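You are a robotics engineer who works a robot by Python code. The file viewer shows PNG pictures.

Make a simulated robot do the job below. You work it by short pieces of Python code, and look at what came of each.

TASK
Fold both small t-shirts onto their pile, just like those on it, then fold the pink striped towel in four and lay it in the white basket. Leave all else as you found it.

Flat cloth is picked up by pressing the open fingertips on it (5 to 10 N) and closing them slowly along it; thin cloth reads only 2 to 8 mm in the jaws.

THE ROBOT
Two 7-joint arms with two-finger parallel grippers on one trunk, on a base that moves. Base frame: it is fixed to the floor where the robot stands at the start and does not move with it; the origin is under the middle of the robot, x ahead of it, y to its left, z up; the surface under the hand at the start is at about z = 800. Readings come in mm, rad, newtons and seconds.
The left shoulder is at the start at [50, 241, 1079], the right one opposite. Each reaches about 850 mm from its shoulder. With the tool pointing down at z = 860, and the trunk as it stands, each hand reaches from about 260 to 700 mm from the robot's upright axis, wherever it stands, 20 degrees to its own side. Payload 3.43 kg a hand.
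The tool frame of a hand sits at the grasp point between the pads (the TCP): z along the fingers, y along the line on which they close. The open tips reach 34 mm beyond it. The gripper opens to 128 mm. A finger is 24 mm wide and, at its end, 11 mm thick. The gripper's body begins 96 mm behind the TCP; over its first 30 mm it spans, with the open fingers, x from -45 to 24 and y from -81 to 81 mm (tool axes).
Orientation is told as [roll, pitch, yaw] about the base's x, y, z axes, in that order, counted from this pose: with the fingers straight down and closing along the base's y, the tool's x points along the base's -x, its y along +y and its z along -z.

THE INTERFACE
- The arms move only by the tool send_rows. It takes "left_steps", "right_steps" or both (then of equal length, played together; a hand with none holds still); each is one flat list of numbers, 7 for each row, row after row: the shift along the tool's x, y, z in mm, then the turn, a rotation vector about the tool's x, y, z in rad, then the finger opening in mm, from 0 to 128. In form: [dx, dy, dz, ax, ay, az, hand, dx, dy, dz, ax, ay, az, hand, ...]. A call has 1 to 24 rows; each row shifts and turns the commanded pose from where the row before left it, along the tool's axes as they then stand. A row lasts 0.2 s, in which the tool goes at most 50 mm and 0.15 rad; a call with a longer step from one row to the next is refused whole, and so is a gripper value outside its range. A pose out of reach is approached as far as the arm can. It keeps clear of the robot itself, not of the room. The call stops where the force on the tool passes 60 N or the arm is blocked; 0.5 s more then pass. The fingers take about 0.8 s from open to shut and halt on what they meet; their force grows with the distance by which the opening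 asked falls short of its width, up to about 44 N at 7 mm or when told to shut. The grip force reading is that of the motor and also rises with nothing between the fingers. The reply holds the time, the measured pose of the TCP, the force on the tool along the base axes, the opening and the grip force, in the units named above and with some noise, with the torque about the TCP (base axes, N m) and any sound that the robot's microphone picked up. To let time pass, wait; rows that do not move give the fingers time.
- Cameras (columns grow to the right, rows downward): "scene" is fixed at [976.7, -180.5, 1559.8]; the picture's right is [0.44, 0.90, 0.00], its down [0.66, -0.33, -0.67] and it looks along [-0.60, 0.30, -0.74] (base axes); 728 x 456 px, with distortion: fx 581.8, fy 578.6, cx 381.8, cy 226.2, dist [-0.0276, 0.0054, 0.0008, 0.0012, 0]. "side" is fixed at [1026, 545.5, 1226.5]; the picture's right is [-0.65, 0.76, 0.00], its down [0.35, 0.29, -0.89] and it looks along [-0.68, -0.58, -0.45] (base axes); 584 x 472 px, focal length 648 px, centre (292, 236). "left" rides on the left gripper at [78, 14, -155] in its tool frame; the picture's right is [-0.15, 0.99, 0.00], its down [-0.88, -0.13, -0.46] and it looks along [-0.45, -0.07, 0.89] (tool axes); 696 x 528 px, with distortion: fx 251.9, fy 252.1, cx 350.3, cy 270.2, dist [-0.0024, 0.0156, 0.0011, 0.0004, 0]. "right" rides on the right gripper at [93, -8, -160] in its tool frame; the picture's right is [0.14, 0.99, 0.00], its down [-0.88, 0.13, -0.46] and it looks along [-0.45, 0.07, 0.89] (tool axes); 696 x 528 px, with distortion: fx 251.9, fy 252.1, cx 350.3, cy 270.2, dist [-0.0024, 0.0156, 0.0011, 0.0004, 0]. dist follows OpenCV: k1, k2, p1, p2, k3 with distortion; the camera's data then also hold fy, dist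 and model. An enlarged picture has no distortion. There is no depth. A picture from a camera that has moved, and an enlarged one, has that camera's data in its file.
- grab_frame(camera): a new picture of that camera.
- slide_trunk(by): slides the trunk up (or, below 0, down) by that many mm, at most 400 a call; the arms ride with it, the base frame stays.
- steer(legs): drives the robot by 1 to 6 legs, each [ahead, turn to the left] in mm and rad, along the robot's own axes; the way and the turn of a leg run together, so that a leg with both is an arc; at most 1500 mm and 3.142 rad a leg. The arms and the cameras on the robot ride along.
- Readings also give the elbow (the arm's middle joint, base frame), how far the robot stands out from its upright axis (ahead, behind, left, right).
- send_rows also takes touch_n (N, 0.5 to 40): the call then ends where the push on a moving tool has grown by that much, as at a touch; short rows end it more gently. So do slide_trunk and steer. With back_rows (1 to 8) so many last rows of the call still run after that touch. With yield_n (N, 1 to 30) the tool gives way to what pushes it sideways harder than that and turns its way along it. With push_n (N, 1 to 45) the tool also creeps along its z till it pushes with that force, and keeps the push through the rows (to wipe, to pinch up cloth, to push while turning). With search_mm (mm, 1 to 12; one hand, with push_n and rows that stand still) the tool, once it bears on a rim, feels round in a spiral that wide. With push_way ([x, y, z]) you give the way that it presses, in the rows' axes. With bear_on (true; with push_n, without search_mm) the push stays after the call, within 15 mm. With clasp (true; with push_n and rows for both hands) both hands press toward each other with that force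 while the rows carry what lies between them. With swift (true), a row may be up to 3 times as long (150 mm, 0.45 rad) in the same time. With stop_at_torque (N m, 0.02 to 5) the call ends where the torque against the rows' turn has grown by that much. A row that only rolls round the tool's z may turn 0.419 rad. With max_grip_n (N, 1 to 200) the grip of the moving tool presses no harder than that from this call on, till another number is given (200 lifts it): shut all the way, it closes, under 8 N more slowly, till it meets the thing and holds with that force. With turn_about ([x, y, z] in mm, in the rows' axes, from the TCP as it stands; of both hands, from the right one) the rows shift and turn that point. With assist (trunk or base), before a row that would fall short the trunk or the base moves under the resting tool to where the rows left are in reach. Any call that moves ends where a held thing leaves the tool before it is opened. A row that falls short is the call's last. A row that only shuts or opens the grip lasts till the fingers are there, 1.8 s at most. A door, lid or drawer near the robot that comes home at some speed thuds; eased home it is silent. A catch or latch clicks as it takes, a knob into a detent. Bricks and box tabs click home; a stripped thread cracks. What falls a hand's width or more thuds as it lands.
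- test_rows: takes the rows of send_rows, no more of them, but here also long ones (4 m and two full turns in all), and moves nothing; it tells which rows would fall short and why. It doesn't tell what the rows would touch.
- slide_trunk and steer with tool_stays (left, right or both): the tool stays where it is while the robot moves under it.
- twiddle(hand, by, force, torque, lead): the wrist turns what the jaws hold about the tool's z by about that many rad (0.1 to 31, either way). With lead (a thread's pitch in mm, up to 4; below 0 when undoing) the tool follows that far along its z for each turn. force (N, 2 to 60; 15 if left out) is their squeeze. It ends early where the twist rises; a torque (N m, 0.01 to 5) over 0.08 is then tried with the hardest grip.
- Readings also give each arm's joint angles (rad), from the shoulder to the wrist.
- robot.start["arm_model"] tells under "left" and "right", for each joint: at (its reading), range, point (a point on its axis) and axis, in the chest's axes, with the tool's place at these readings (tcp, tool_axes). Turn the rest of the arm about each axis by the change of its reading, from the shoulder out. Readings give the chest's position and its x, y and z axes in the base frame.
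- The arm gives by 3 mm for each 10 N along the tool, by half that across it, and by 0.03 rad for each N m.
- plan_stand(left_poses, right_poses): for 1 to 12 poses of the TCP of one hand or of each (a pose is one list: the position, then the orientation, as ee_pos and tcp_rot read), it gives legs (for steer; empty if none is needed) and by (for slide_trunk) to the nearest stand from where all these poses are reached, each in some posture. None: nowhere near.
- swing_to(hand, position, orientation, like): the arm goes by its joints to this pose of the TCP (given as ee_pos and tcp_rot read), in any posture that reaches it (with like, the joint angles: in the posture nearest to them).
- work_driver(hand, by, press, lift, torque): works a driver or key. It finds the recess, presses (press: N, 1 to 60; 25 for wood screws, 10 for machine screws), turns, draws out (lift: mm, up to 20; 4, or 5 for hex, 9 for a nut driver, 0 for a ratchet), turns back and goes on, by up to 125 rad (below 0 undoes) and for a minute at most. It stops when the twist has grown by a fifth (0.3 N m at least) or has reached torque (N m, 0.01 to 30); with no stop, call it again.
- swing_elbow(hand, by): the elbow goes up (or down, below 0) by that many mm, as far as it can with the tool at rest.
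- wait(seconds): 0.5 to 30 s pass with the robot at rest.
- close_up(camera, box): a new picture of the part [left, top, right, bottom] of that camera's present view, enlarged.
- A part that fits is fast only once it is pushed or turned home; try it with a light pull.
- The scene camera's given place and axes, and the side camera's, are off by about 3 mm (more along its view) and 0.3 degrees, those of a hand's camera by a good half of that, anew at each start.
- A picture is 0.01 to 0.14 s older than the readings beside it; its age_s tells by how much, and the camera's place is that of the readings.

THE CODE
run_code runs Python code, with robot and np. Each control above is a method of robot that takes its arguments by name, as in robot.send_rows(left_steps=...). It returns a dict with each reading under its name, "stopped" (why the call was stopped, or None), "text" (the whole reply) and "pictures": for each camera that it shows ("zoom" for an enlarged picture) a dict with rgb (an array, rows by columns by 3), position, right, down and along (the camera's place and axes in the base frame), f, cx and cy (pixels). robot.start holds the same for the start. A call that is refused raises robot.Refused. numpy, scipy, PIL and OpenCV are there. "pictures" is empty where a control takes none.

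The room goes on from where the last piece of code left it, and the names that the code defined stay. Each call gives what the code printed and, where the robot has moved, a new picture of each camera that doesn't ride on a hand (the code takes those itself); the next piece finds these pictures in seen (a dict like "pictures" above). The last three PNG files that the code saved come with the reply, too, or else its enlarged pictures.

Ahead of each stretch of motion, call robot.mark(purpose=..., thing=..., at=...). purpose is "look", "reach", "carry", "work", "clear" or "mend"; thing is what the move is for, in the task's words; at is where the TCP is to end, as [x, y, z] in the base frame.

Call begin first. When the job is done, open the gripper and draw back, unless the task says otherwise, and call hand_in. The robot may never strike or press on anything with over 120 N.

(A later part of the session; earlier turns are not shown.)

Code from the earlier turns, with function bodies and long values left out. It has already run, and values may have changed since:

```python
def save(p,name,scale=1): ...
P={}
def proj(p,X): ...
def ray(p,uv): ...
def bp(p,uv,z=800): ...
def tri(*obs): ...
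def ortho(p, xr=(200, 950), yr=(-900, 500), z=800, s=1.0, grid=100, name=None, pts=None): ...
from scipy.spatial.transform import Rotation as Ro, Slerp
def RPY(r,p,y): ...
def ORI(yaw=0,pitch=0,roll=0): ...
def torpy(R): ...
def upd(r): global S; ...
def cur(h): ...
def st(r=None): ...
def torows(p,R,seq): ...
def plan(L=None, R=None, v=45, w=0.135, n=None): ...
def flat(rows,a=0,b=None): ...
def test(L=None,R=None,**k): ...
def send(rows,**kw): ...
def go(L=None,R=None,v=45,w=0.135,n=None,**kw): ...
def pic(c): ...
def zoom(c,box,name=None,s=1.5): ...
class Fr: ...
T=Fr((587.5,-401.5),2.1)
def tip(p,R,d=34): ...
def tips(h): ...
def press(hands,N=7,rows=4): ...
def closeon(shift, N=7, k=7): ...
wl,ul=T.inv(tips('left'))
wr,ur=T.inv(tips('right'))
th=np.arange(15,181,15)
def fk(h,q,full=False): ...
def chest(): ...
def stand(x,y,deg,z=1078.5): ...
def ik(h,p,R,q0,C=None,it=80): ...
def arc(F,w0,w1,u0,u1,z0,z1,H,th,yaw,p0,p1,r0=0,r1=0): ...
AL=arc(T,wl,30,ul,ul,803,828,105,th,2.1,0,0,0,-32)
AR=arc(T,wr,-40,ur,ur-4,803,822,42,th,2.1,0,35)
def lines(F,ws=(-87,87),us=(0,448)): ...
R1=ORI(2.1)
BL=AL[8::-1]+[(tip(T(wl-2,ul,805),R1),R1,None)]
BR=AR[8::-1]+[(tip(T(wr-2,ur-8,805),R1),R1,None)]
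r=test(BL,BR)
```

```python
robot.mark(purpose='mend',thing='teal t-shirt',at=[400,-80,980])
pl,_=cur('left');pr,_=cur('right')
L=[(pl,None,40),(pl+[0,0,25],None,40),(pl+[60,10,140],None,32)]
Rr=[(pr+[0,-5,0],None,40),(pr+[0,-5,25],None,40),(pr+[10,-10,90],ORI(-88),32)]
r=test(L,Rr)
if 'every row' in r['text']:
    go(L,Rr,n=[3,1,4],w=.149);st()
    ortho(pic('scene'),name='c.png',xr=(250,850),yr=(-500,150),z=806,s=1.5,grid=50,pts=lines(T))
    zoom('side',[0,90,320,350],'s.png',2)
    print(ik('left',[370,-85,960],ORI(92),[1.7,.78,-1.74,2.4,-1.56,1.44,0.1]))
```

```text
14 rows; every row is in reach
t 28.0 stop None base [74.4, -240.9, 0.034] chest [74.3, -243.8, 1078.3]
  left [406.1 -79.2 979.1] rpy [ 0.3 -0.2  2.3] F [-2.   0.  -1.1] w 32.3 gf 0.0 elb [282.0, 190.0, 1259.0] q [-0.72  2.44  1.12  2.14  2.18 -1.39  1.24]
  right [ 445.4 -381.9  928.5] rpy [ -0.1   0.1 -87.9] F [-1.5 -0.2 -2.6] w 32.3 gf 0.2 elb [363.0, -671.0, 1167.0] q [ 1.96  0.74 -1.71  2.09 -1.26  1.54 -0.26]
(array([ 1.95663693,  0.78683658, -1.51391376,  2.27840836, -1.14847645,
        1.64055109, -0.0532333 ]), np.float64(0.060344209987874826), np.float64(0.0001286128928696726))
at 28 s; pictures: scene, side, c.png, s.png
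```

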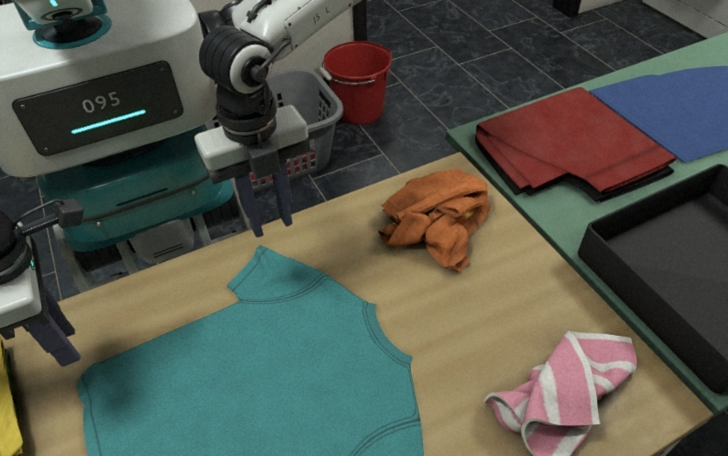

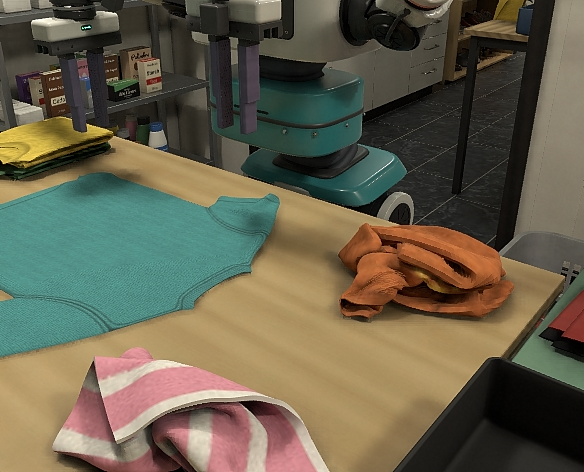

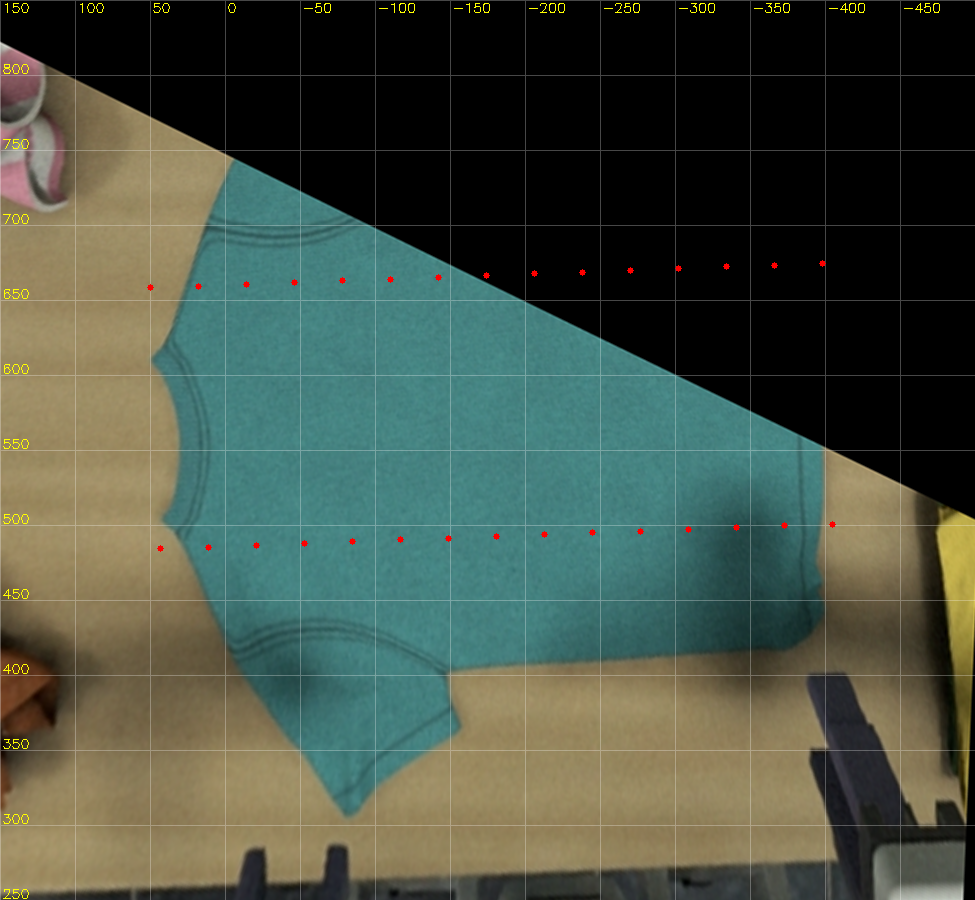

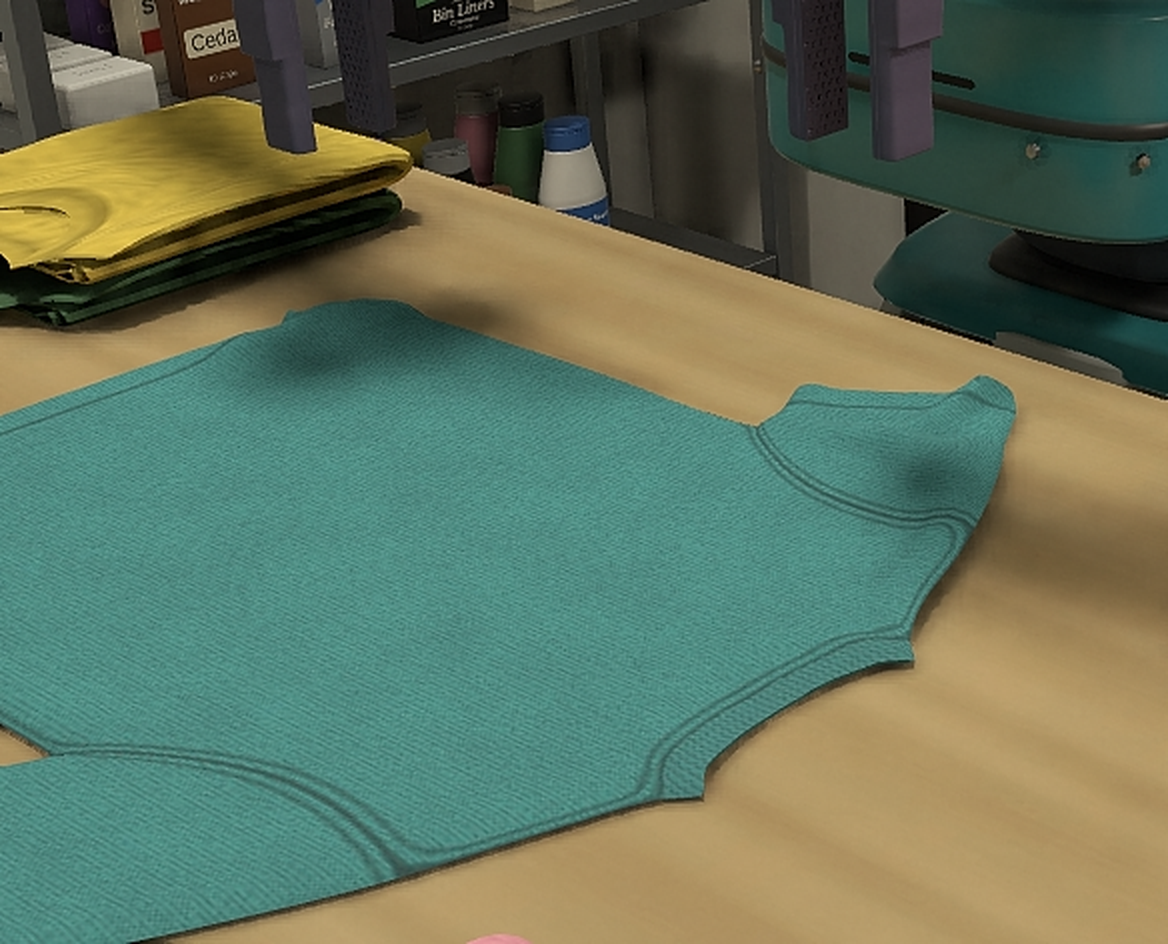

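```python
r=upd(robot.swing_to(hand='left',position=[390,-85,980],orientation=[0,0,np.radians(92)],like=[1.96,.75,-1.6,2.2,-1.2,1.62,-0.1]));st()
pic('left');pic('right')
ortho(P['left'],name='a.png',xr=(250,850),yr=(-500,150),z=806,s=1.5,grid=50,pts=lines(T))
ortho(P['right'],name='b.png',xr=(250,850),yr=(-500,150),z=806,s=1.5,grid=50,pts=lines(T))
```

```text
t 34.1 stop None base [74.5, -240.9, 0.034] chest [74.4, -243.9, 1078.5]
  left [390.7 -84.7 979.9] rpy [ 0.1  0.1 92.2] F [-2.1  0.9 -1.5] w 32.3 gf 0.1 elb [328.0, 206.0, 1172.0] q [ 1.97  0.77 -1.5   2.18 -1.13  1.69 -0.11]
  right [ 445.4 -381.8  928.4] rpy [ -0.2   0.1 -87.7] F [-1.9 -1.9 -0.6] w 32.3 gf 0.1 elb [363.0, -671.0, 1168.0] q [ 1.96  0.74 -1.71  2.09 -1.26  1.54 -0.26]
at 34 s; pictures: scene, side, a.png, b.png
```

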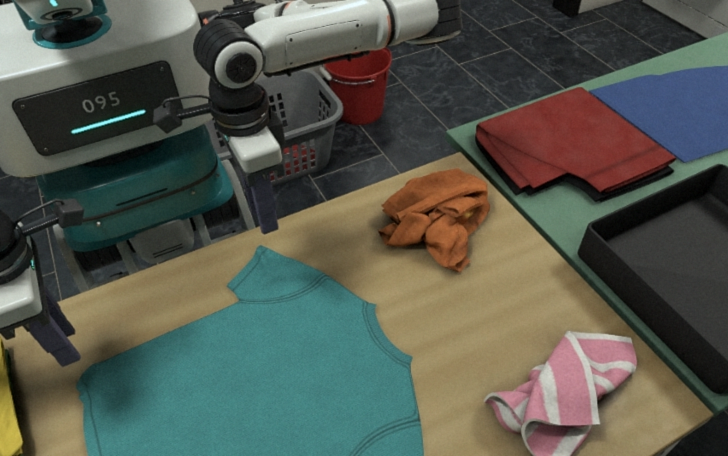

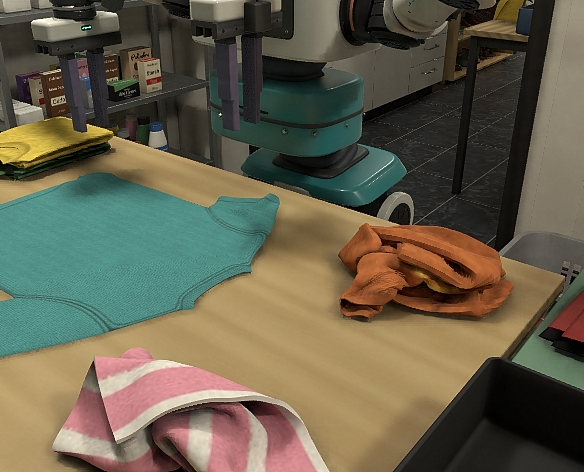

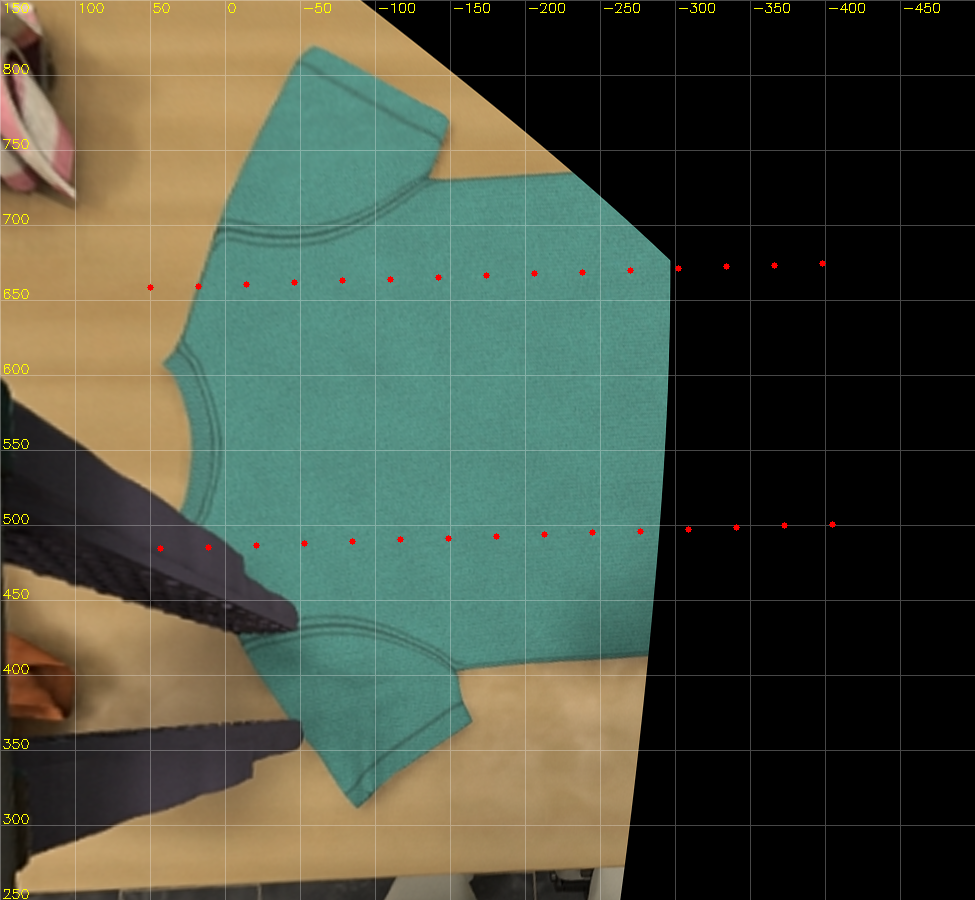

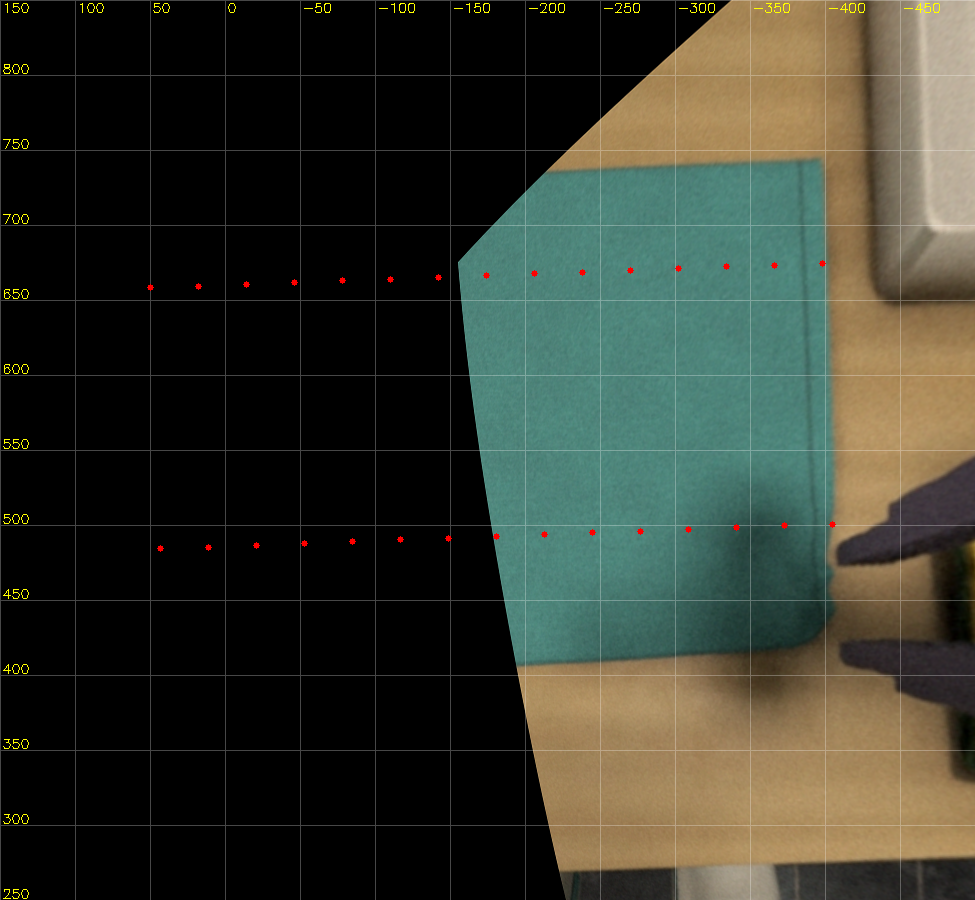

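```python
uv=proj(P['right'],[440,-390,808]);zoom('right',[uv[0]-60,uv[1]-45,uv[0]+60,uv[1]+45],'a.png')
uv=proj(P['scene'],[440,-390,808]);zoom('scene',[uv[0]-60,uv[1]-40,uv[0]+60,uv[1]+40],'b.png')
uv=proj(P['side'],[440,-390,808]);zoom('side',[uv[0]-50,uv[1]-40,uv[0]+50,uv[1]+40],'c.png')
```

```text
at 34 s; pictures: a.png, b.png, c.png
```

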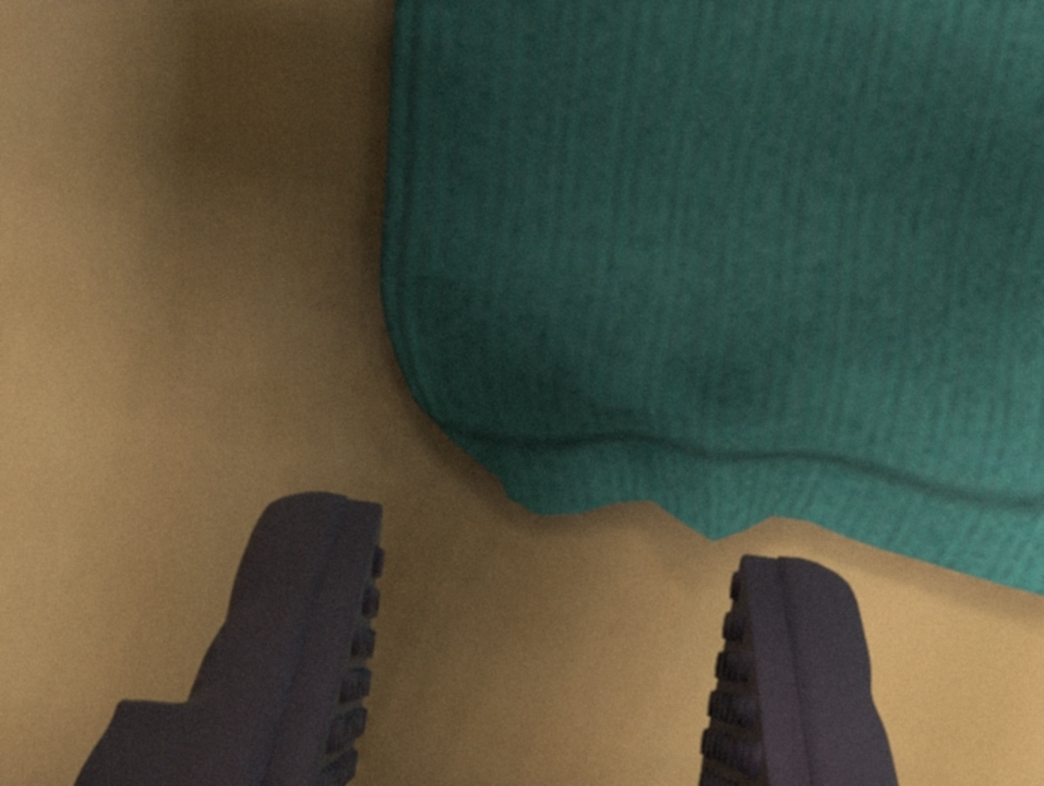

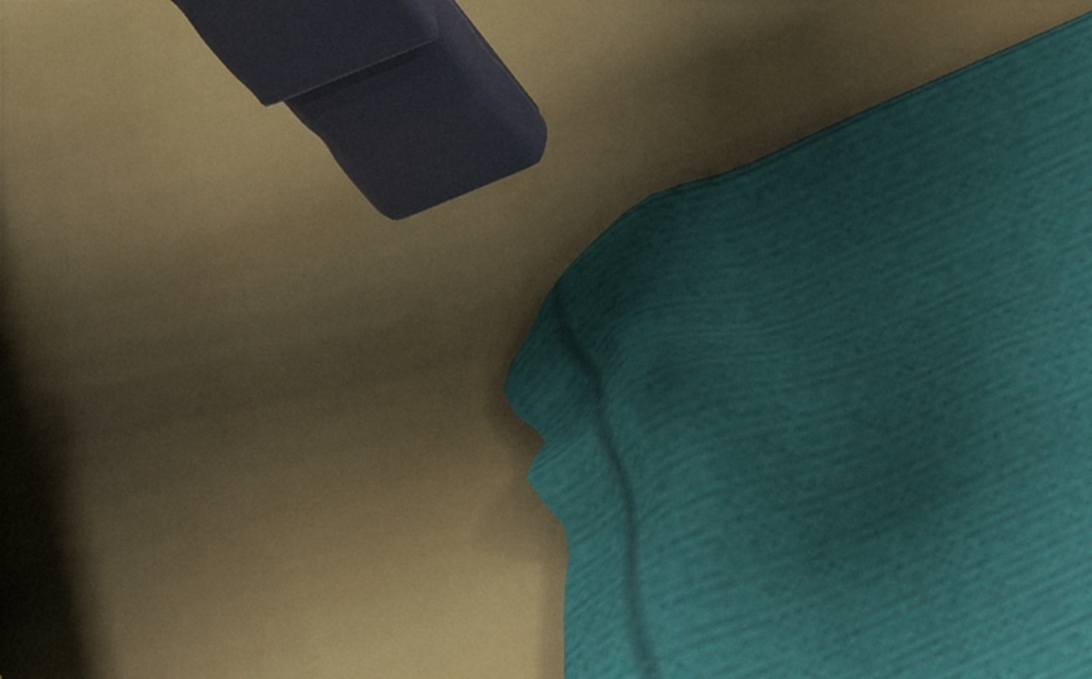

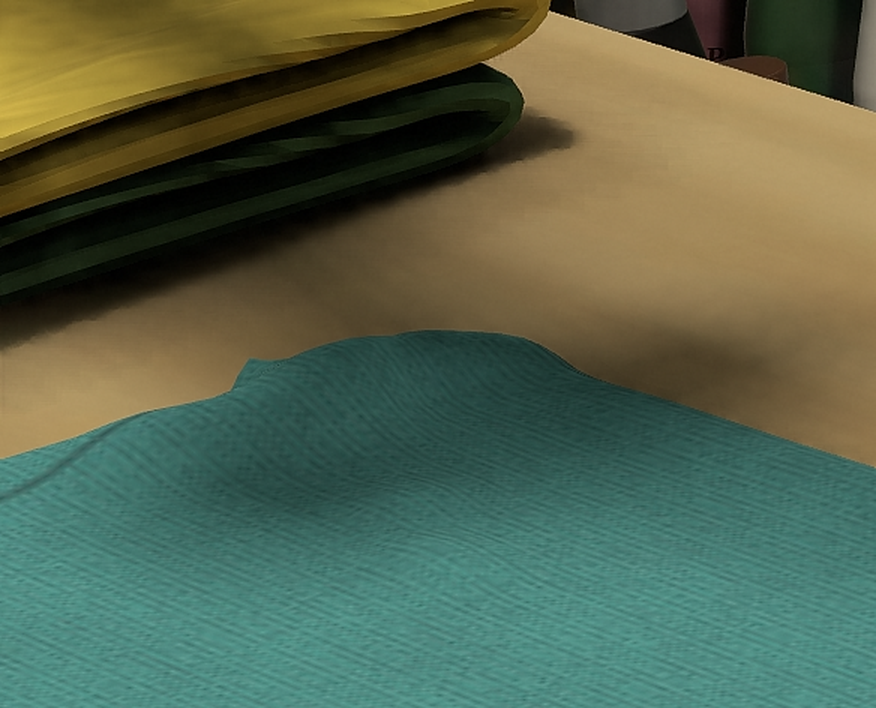

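```python
T=Fr((582,-402),3.2)
def rot(axis,deg): 
    a=np.r_[axis,0][:3].astype(float);return Ro.from_rotvec(a/np.linalg.norm(a)*np.radians(deg)).as_matrix()
RL=ORI(93.2);RR=ORI(-86.8)
L=[(tip(T(-225,324,835),RL),RL,30),(tip(T(-225,324,804),RL),RL,30)]
Rr=[(tip(T(-146,48,835),RR),RR,28),(tip(T(-146,48,804),RR),RR,28)]
r=test(L,Rr)
if 'every row' in r['text']:
    robot.mark(purpose='reach',thing='teal t-shirt',at=list(L[-1][0]))
    go(L,Rr,v=[45,12]);st()
    zoom('left',[230,150,470,330],'l.png');zoom('right',[230,170,470,350],'r.png')
```

```text
4 rows; every row is in reach
t 35.8 stop None base [74.4, -240.9, 0.034] chest [74.3, -243.8, 1078.7]
  left [338.9 -90.8 837.7] rpy [ 0.1 -0.3 93.1] F [-1.   0.8  1.4] w 29.4 gf 0.1 elb [346.0, 206.0, 1110.0] q [ 1.72  0.76 -1.74  2.46 -1.55  1.45  0.14]
  right [ 433.2 -362.2  838.3] rpy [  0.2  -0.2 -86.9] F [-1.3 -0.7  0. ] w 28.4 gf 0.1 elb [387.0, -654.0, 1129.0] q [ 1.79  0.67 -1.82  2.15 -1.5   1.39 -0.14]
at 36 s; pictures: scene, side, l.png, r.png
```

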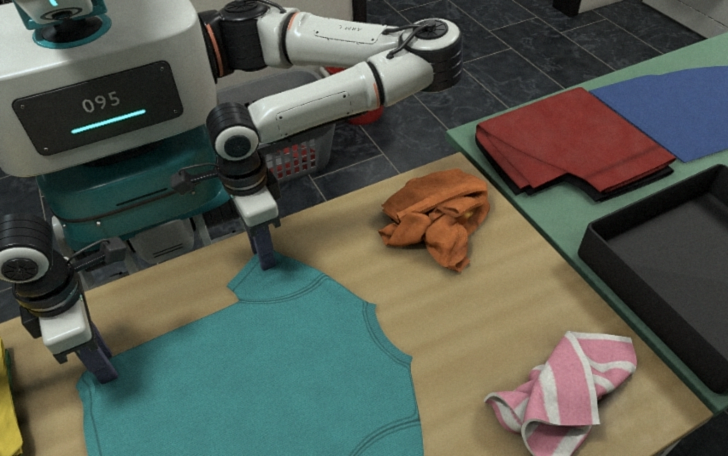

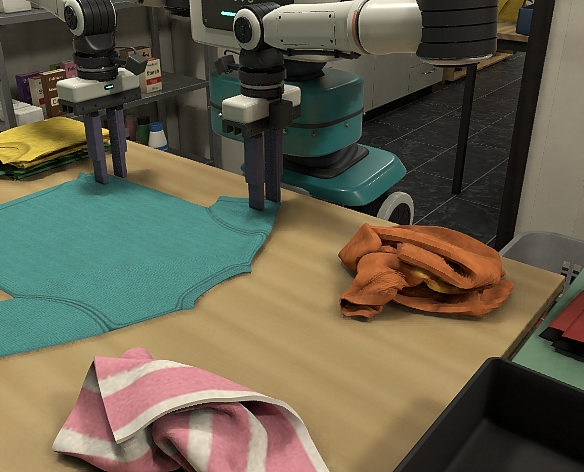

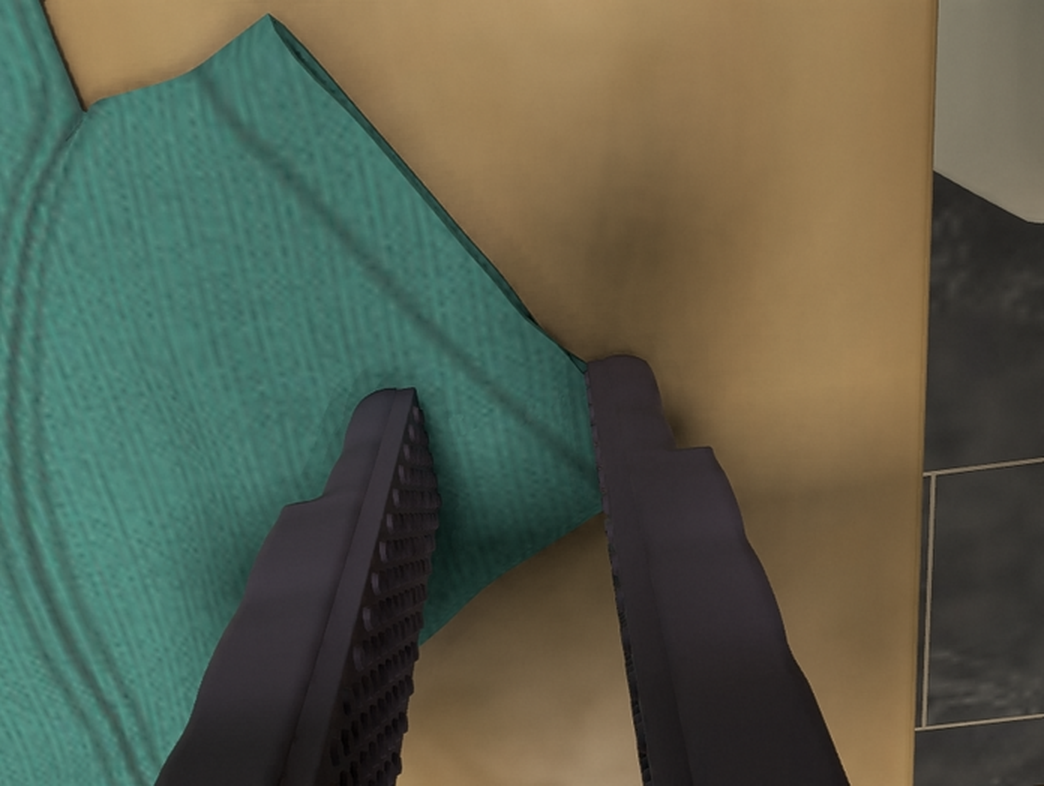

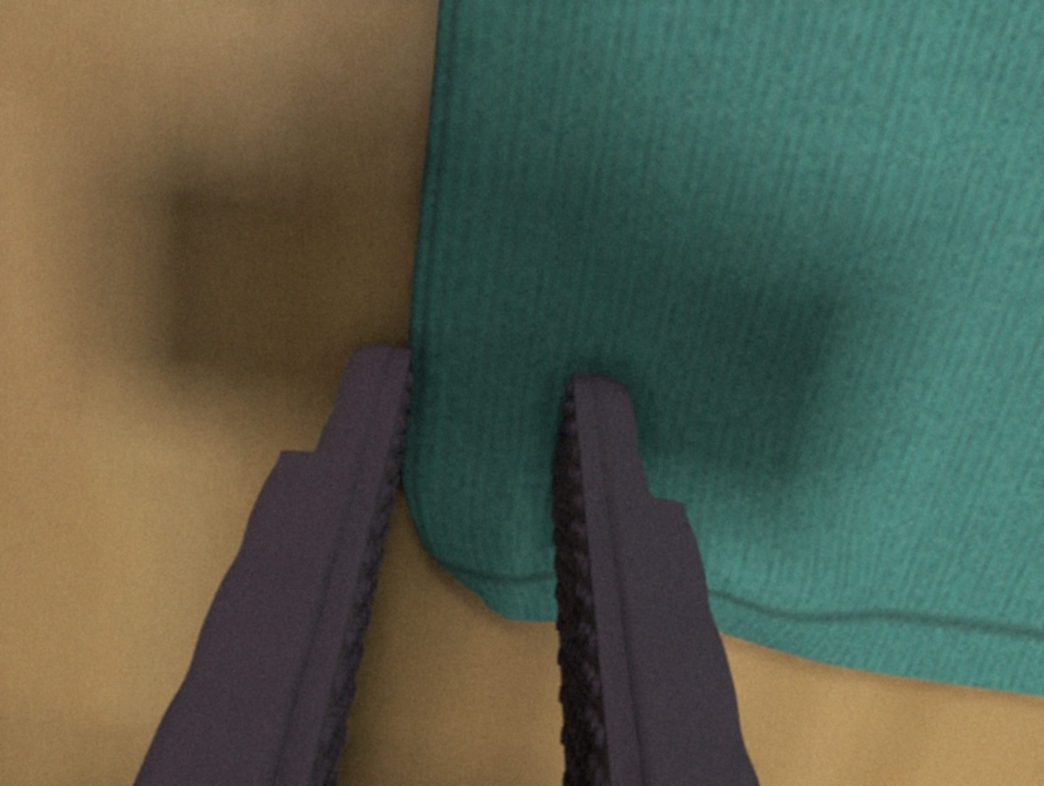

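```python
robot.mark(purpose='work',thing='teal t-shirt',at=list(T(-210,324,836)))
press(['left','right'],N=7,rows=4);st()
closeon({'left':-12,'right':11},N=7,k=6);st()
zoom('left',[230,150,470,330],'l.png');zoom('right',[230,170,470,350],'r.png');zoom('side',[60,130,320,260],'s.png',2)
```

```text
t 36.8 stop None base [74.4, -240.9, 0.034] chest [73.7, -243.9, 1078.9]
  left [338.8 -90.8 836.4] rpy [-0.1 -0.3 93.1] F [-1.   1.5  7.3] w 29.4 gf 0.0 elb [346.0, 206.0, 1110.0] q [ 1.71  0.76 -1.74  2.46 -1.56  1.45  0.14]
  right [ 433.3 -362.2  836.1] rpy [  0.5  -0.2 -86.9] F [-3.2 -2.8  7.9] w 28.4 gf 0.0 elb [387.0, -654.0, 1127.0] q [ 1.78  0.67 -1.82  2.16 -1.51  1.38 -0.14]
t 38.6 stop None base [74.4, -240.8, 0.034] chest [73.4, -243.9, 1078.8]
  left [349.9 -90.5 836.3] rpy [ 0.  -0.2 92.9] F [-5.6  1.5  6.8] w 1.7 gf 44.0 elb [345.0, 207.0, 1108.0] q [ 1.71  0.77 -1.74  2.43 -1.56  1.45  0.1 ]
  right [ 443.2 -361.6  836.4] rpy [ -0.1   0.  -86.7] F [-6.5 -1.3  7.1] w 2.0 gf 43.9 elb [389.0, -652.0, 1126.0] q [ 1.78  0.67 -1.82  2.11 -1.49  1.39 -0.18]
at 39 s; pictures: scene, side, l.png, r.png, s.png
```

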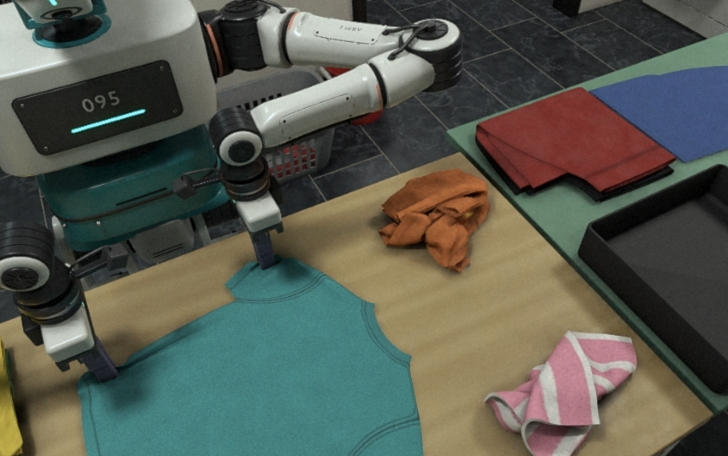

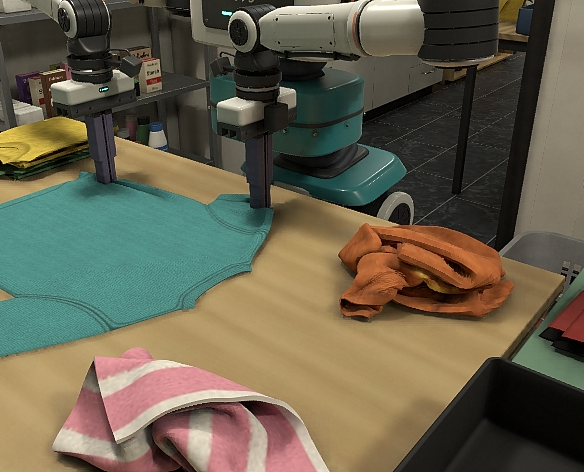

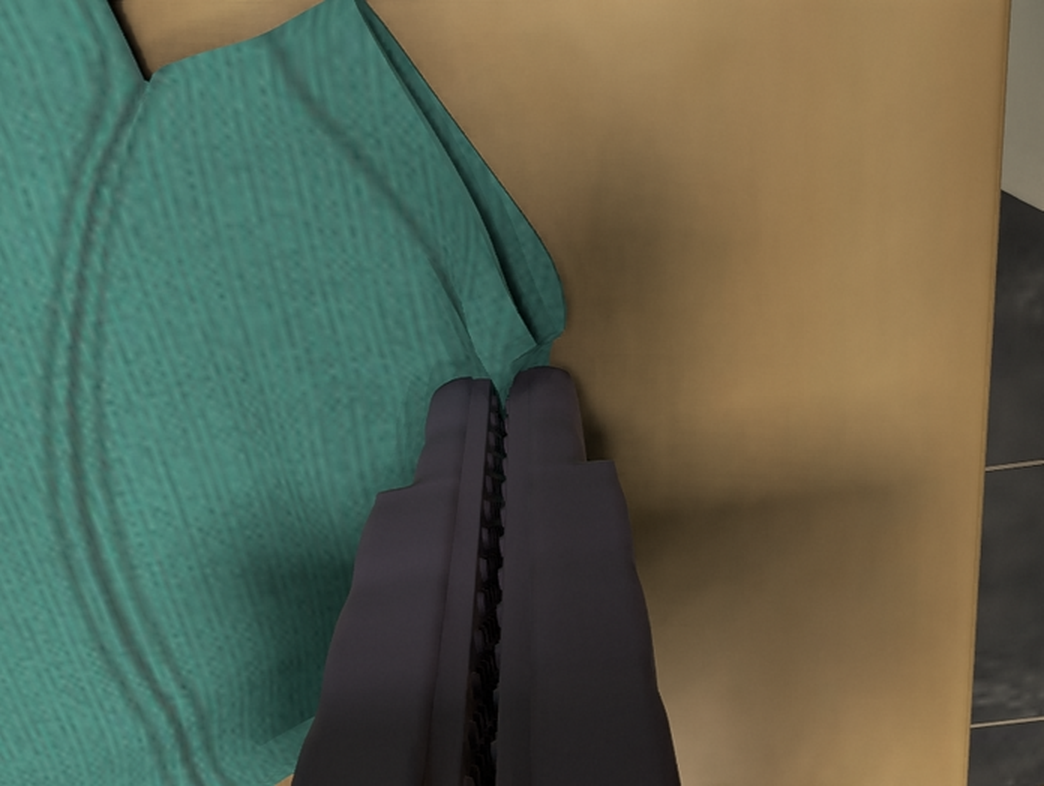

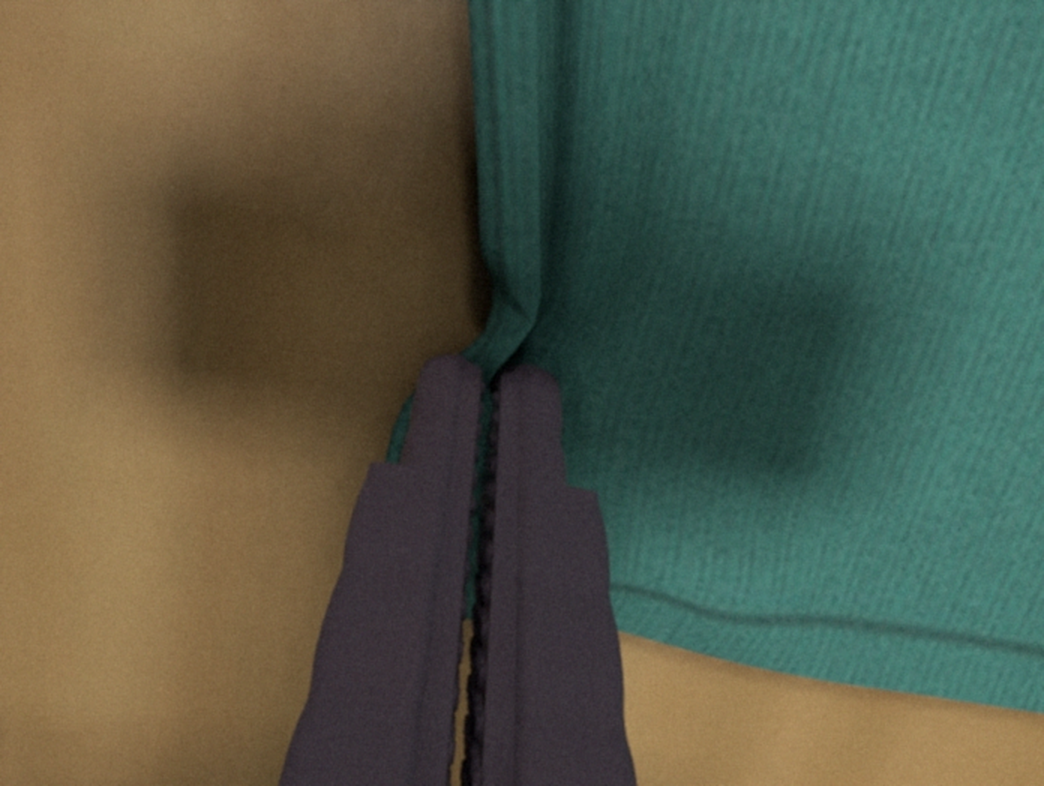

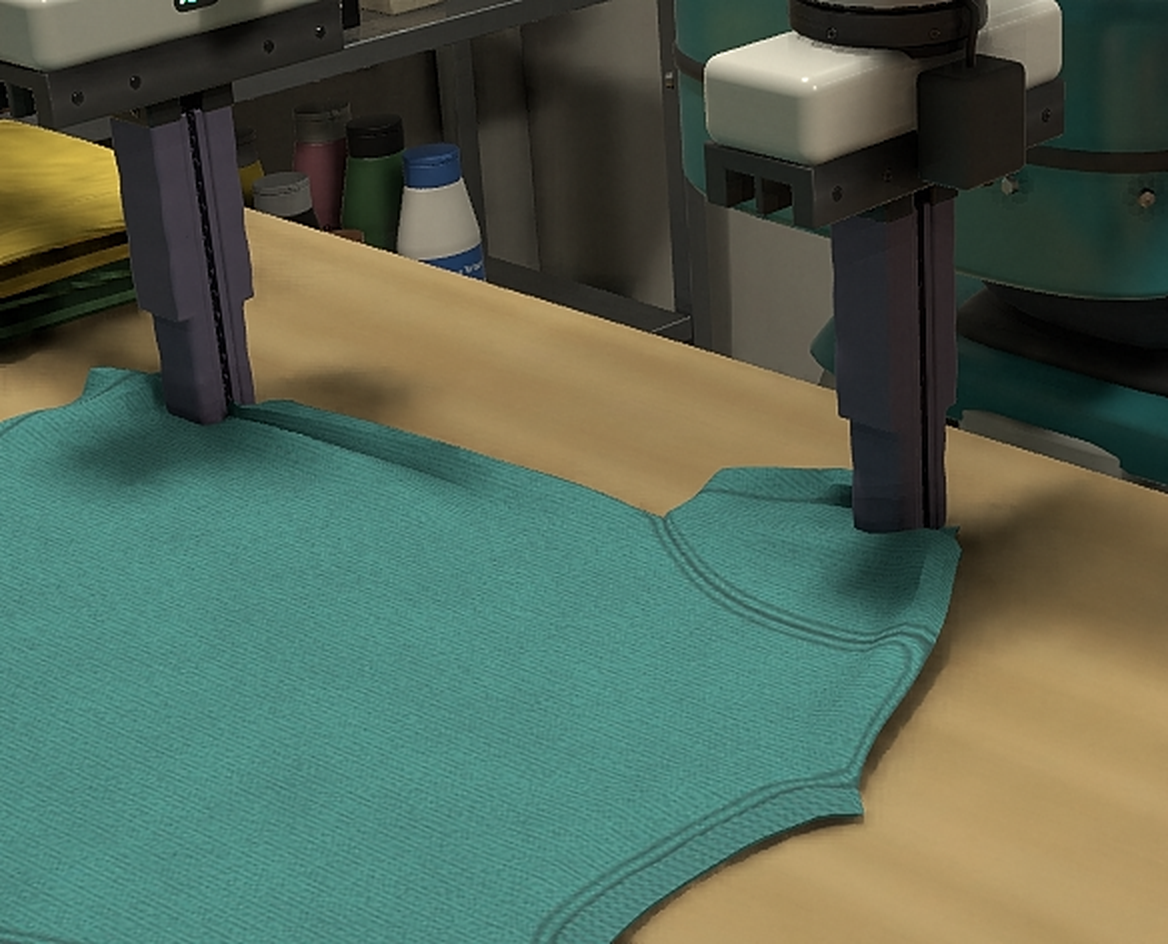

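```python
def arc2(F,a,b,H,th,Rs,lean,axis=None):
    # a,b = (w,u,z) of the fingertips; lean about the frame's u axis
    out=[];a=np.array(a,float);b=np.array(b,float)
    for t in th:
        c=(1-np.cos(np.radians(t)))/2;q=a+(b-a)*c;q[2]+=H*np.sin(np.radians(t))
        R=rot(F.u if axis is None else axis,lean*t/180)@Rs
        out.append((tip(F(*q),R),R,None))
    return out
wl,ul=T.inv(tips('left'));wr,ur=T.inv(tips('right'));print(wl,ul,wr,ur)
AL=arc2(T,(wl,ul,803),(22,ul,822),88,th,RL,20);AR=arc2(T,(wr,ur,803),(-54,ur,820),26,th,RR,35)
r=test(AL,AR)
def views(F,xr=(350,850),yr=(-500,150),z=808,s=1.6,cams=('left','right','scene')):
    for c,n in zip(cams,'abc'): ortho(pic(c),name=n+'.png',xr=xr,yr=yr,z=z,s=s,grid=50,pts=lines(F) if F else None)
if 'every row' in r['text']:
    robot.mark(purpose='work',thing='teal t-shirt',at=list(AL[-1][0]))
    go(AL[:9],AR[:9],v=30);st()
    save(pic('left'),'l.png',1.5);save(pic('right'),'r.png',1.5);zoom('side',[0,90,320,350],'s.png',2)
```

```text
-214.3 324.1 -136.4 48.1
12 rows; every row is in reach
t 41.7 stop None base [74.5, -240.9, 0.034] chest [74.0, -243.8, 1078.6]
  left [560.6 -77.7 912.5] rpy [14.8  0.1 93.4] F [-1.2  2.6 -0.4] w 1.7 gf 44.7 elb [397.0, 126.0, 1123.0] q [ 1.73  0.45 -1.63  1.28 -1.24  1.78 -0.69]
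  right [ 529.6 -357.   863.6] rpy [-26.1  -0.3 -86.8] F [-2.8 -2.3 -2.4] w 1.7 gf 43.7 elb [429.0, -569.0, 1105.0] q [ 1.67  0.37 -1.76  1.24 -1.1   1.77 -0.72]
at 44 s; pictures: scene, side, l.png, r.png, s.png
```

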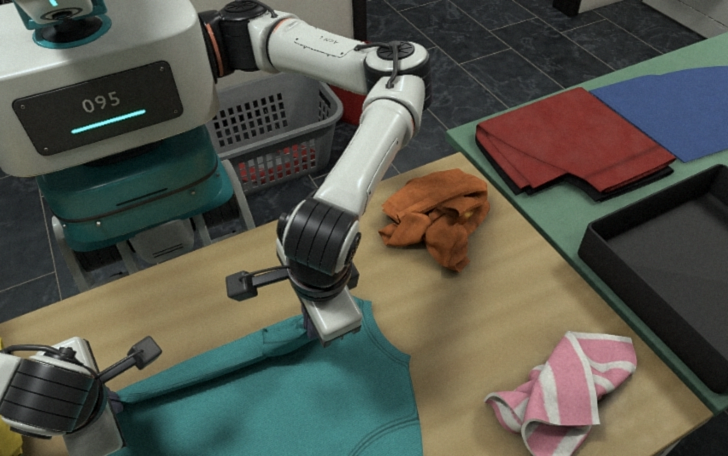

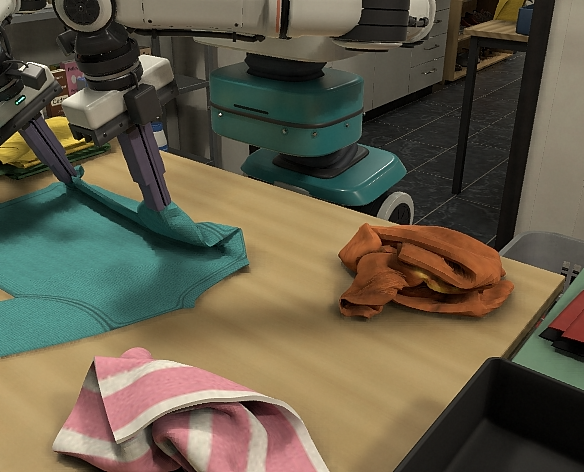

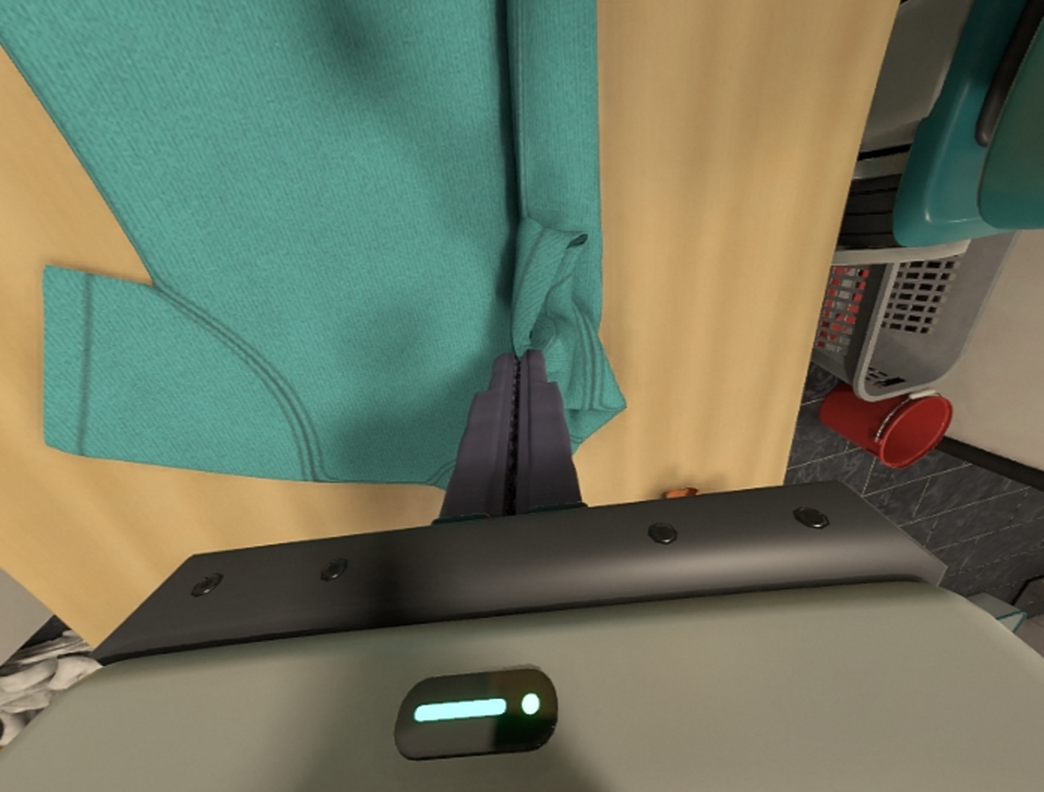

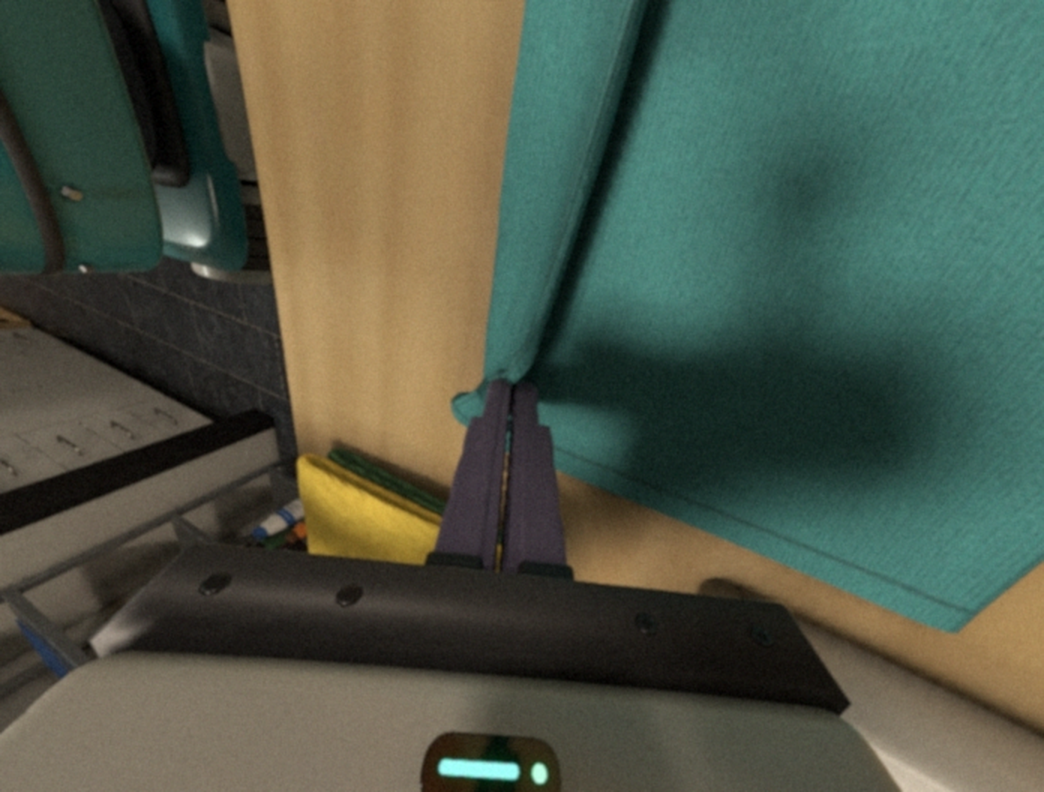

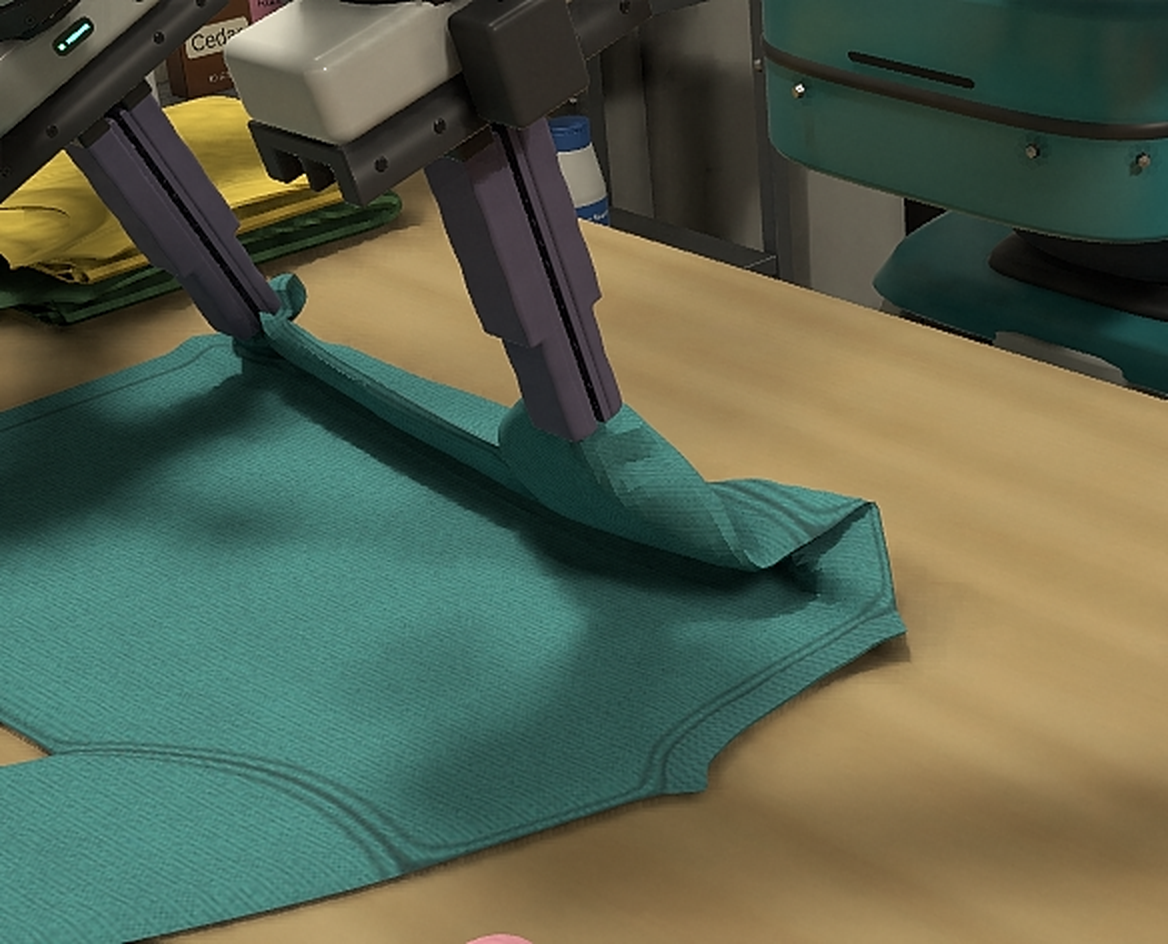

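```python
views(T);print(T.inv(tips('left')),tips('left'),T.inv(tips('right')),tips('right'))
```

```text
[-11.9 324.9] [551.94408235 -78.2789264  879.62539074] [-64.8  47.7] [ 514.65955964 -357.9873547   833.0744636 ]
at 48 s; pictures: a.png, b.png, c.png
```

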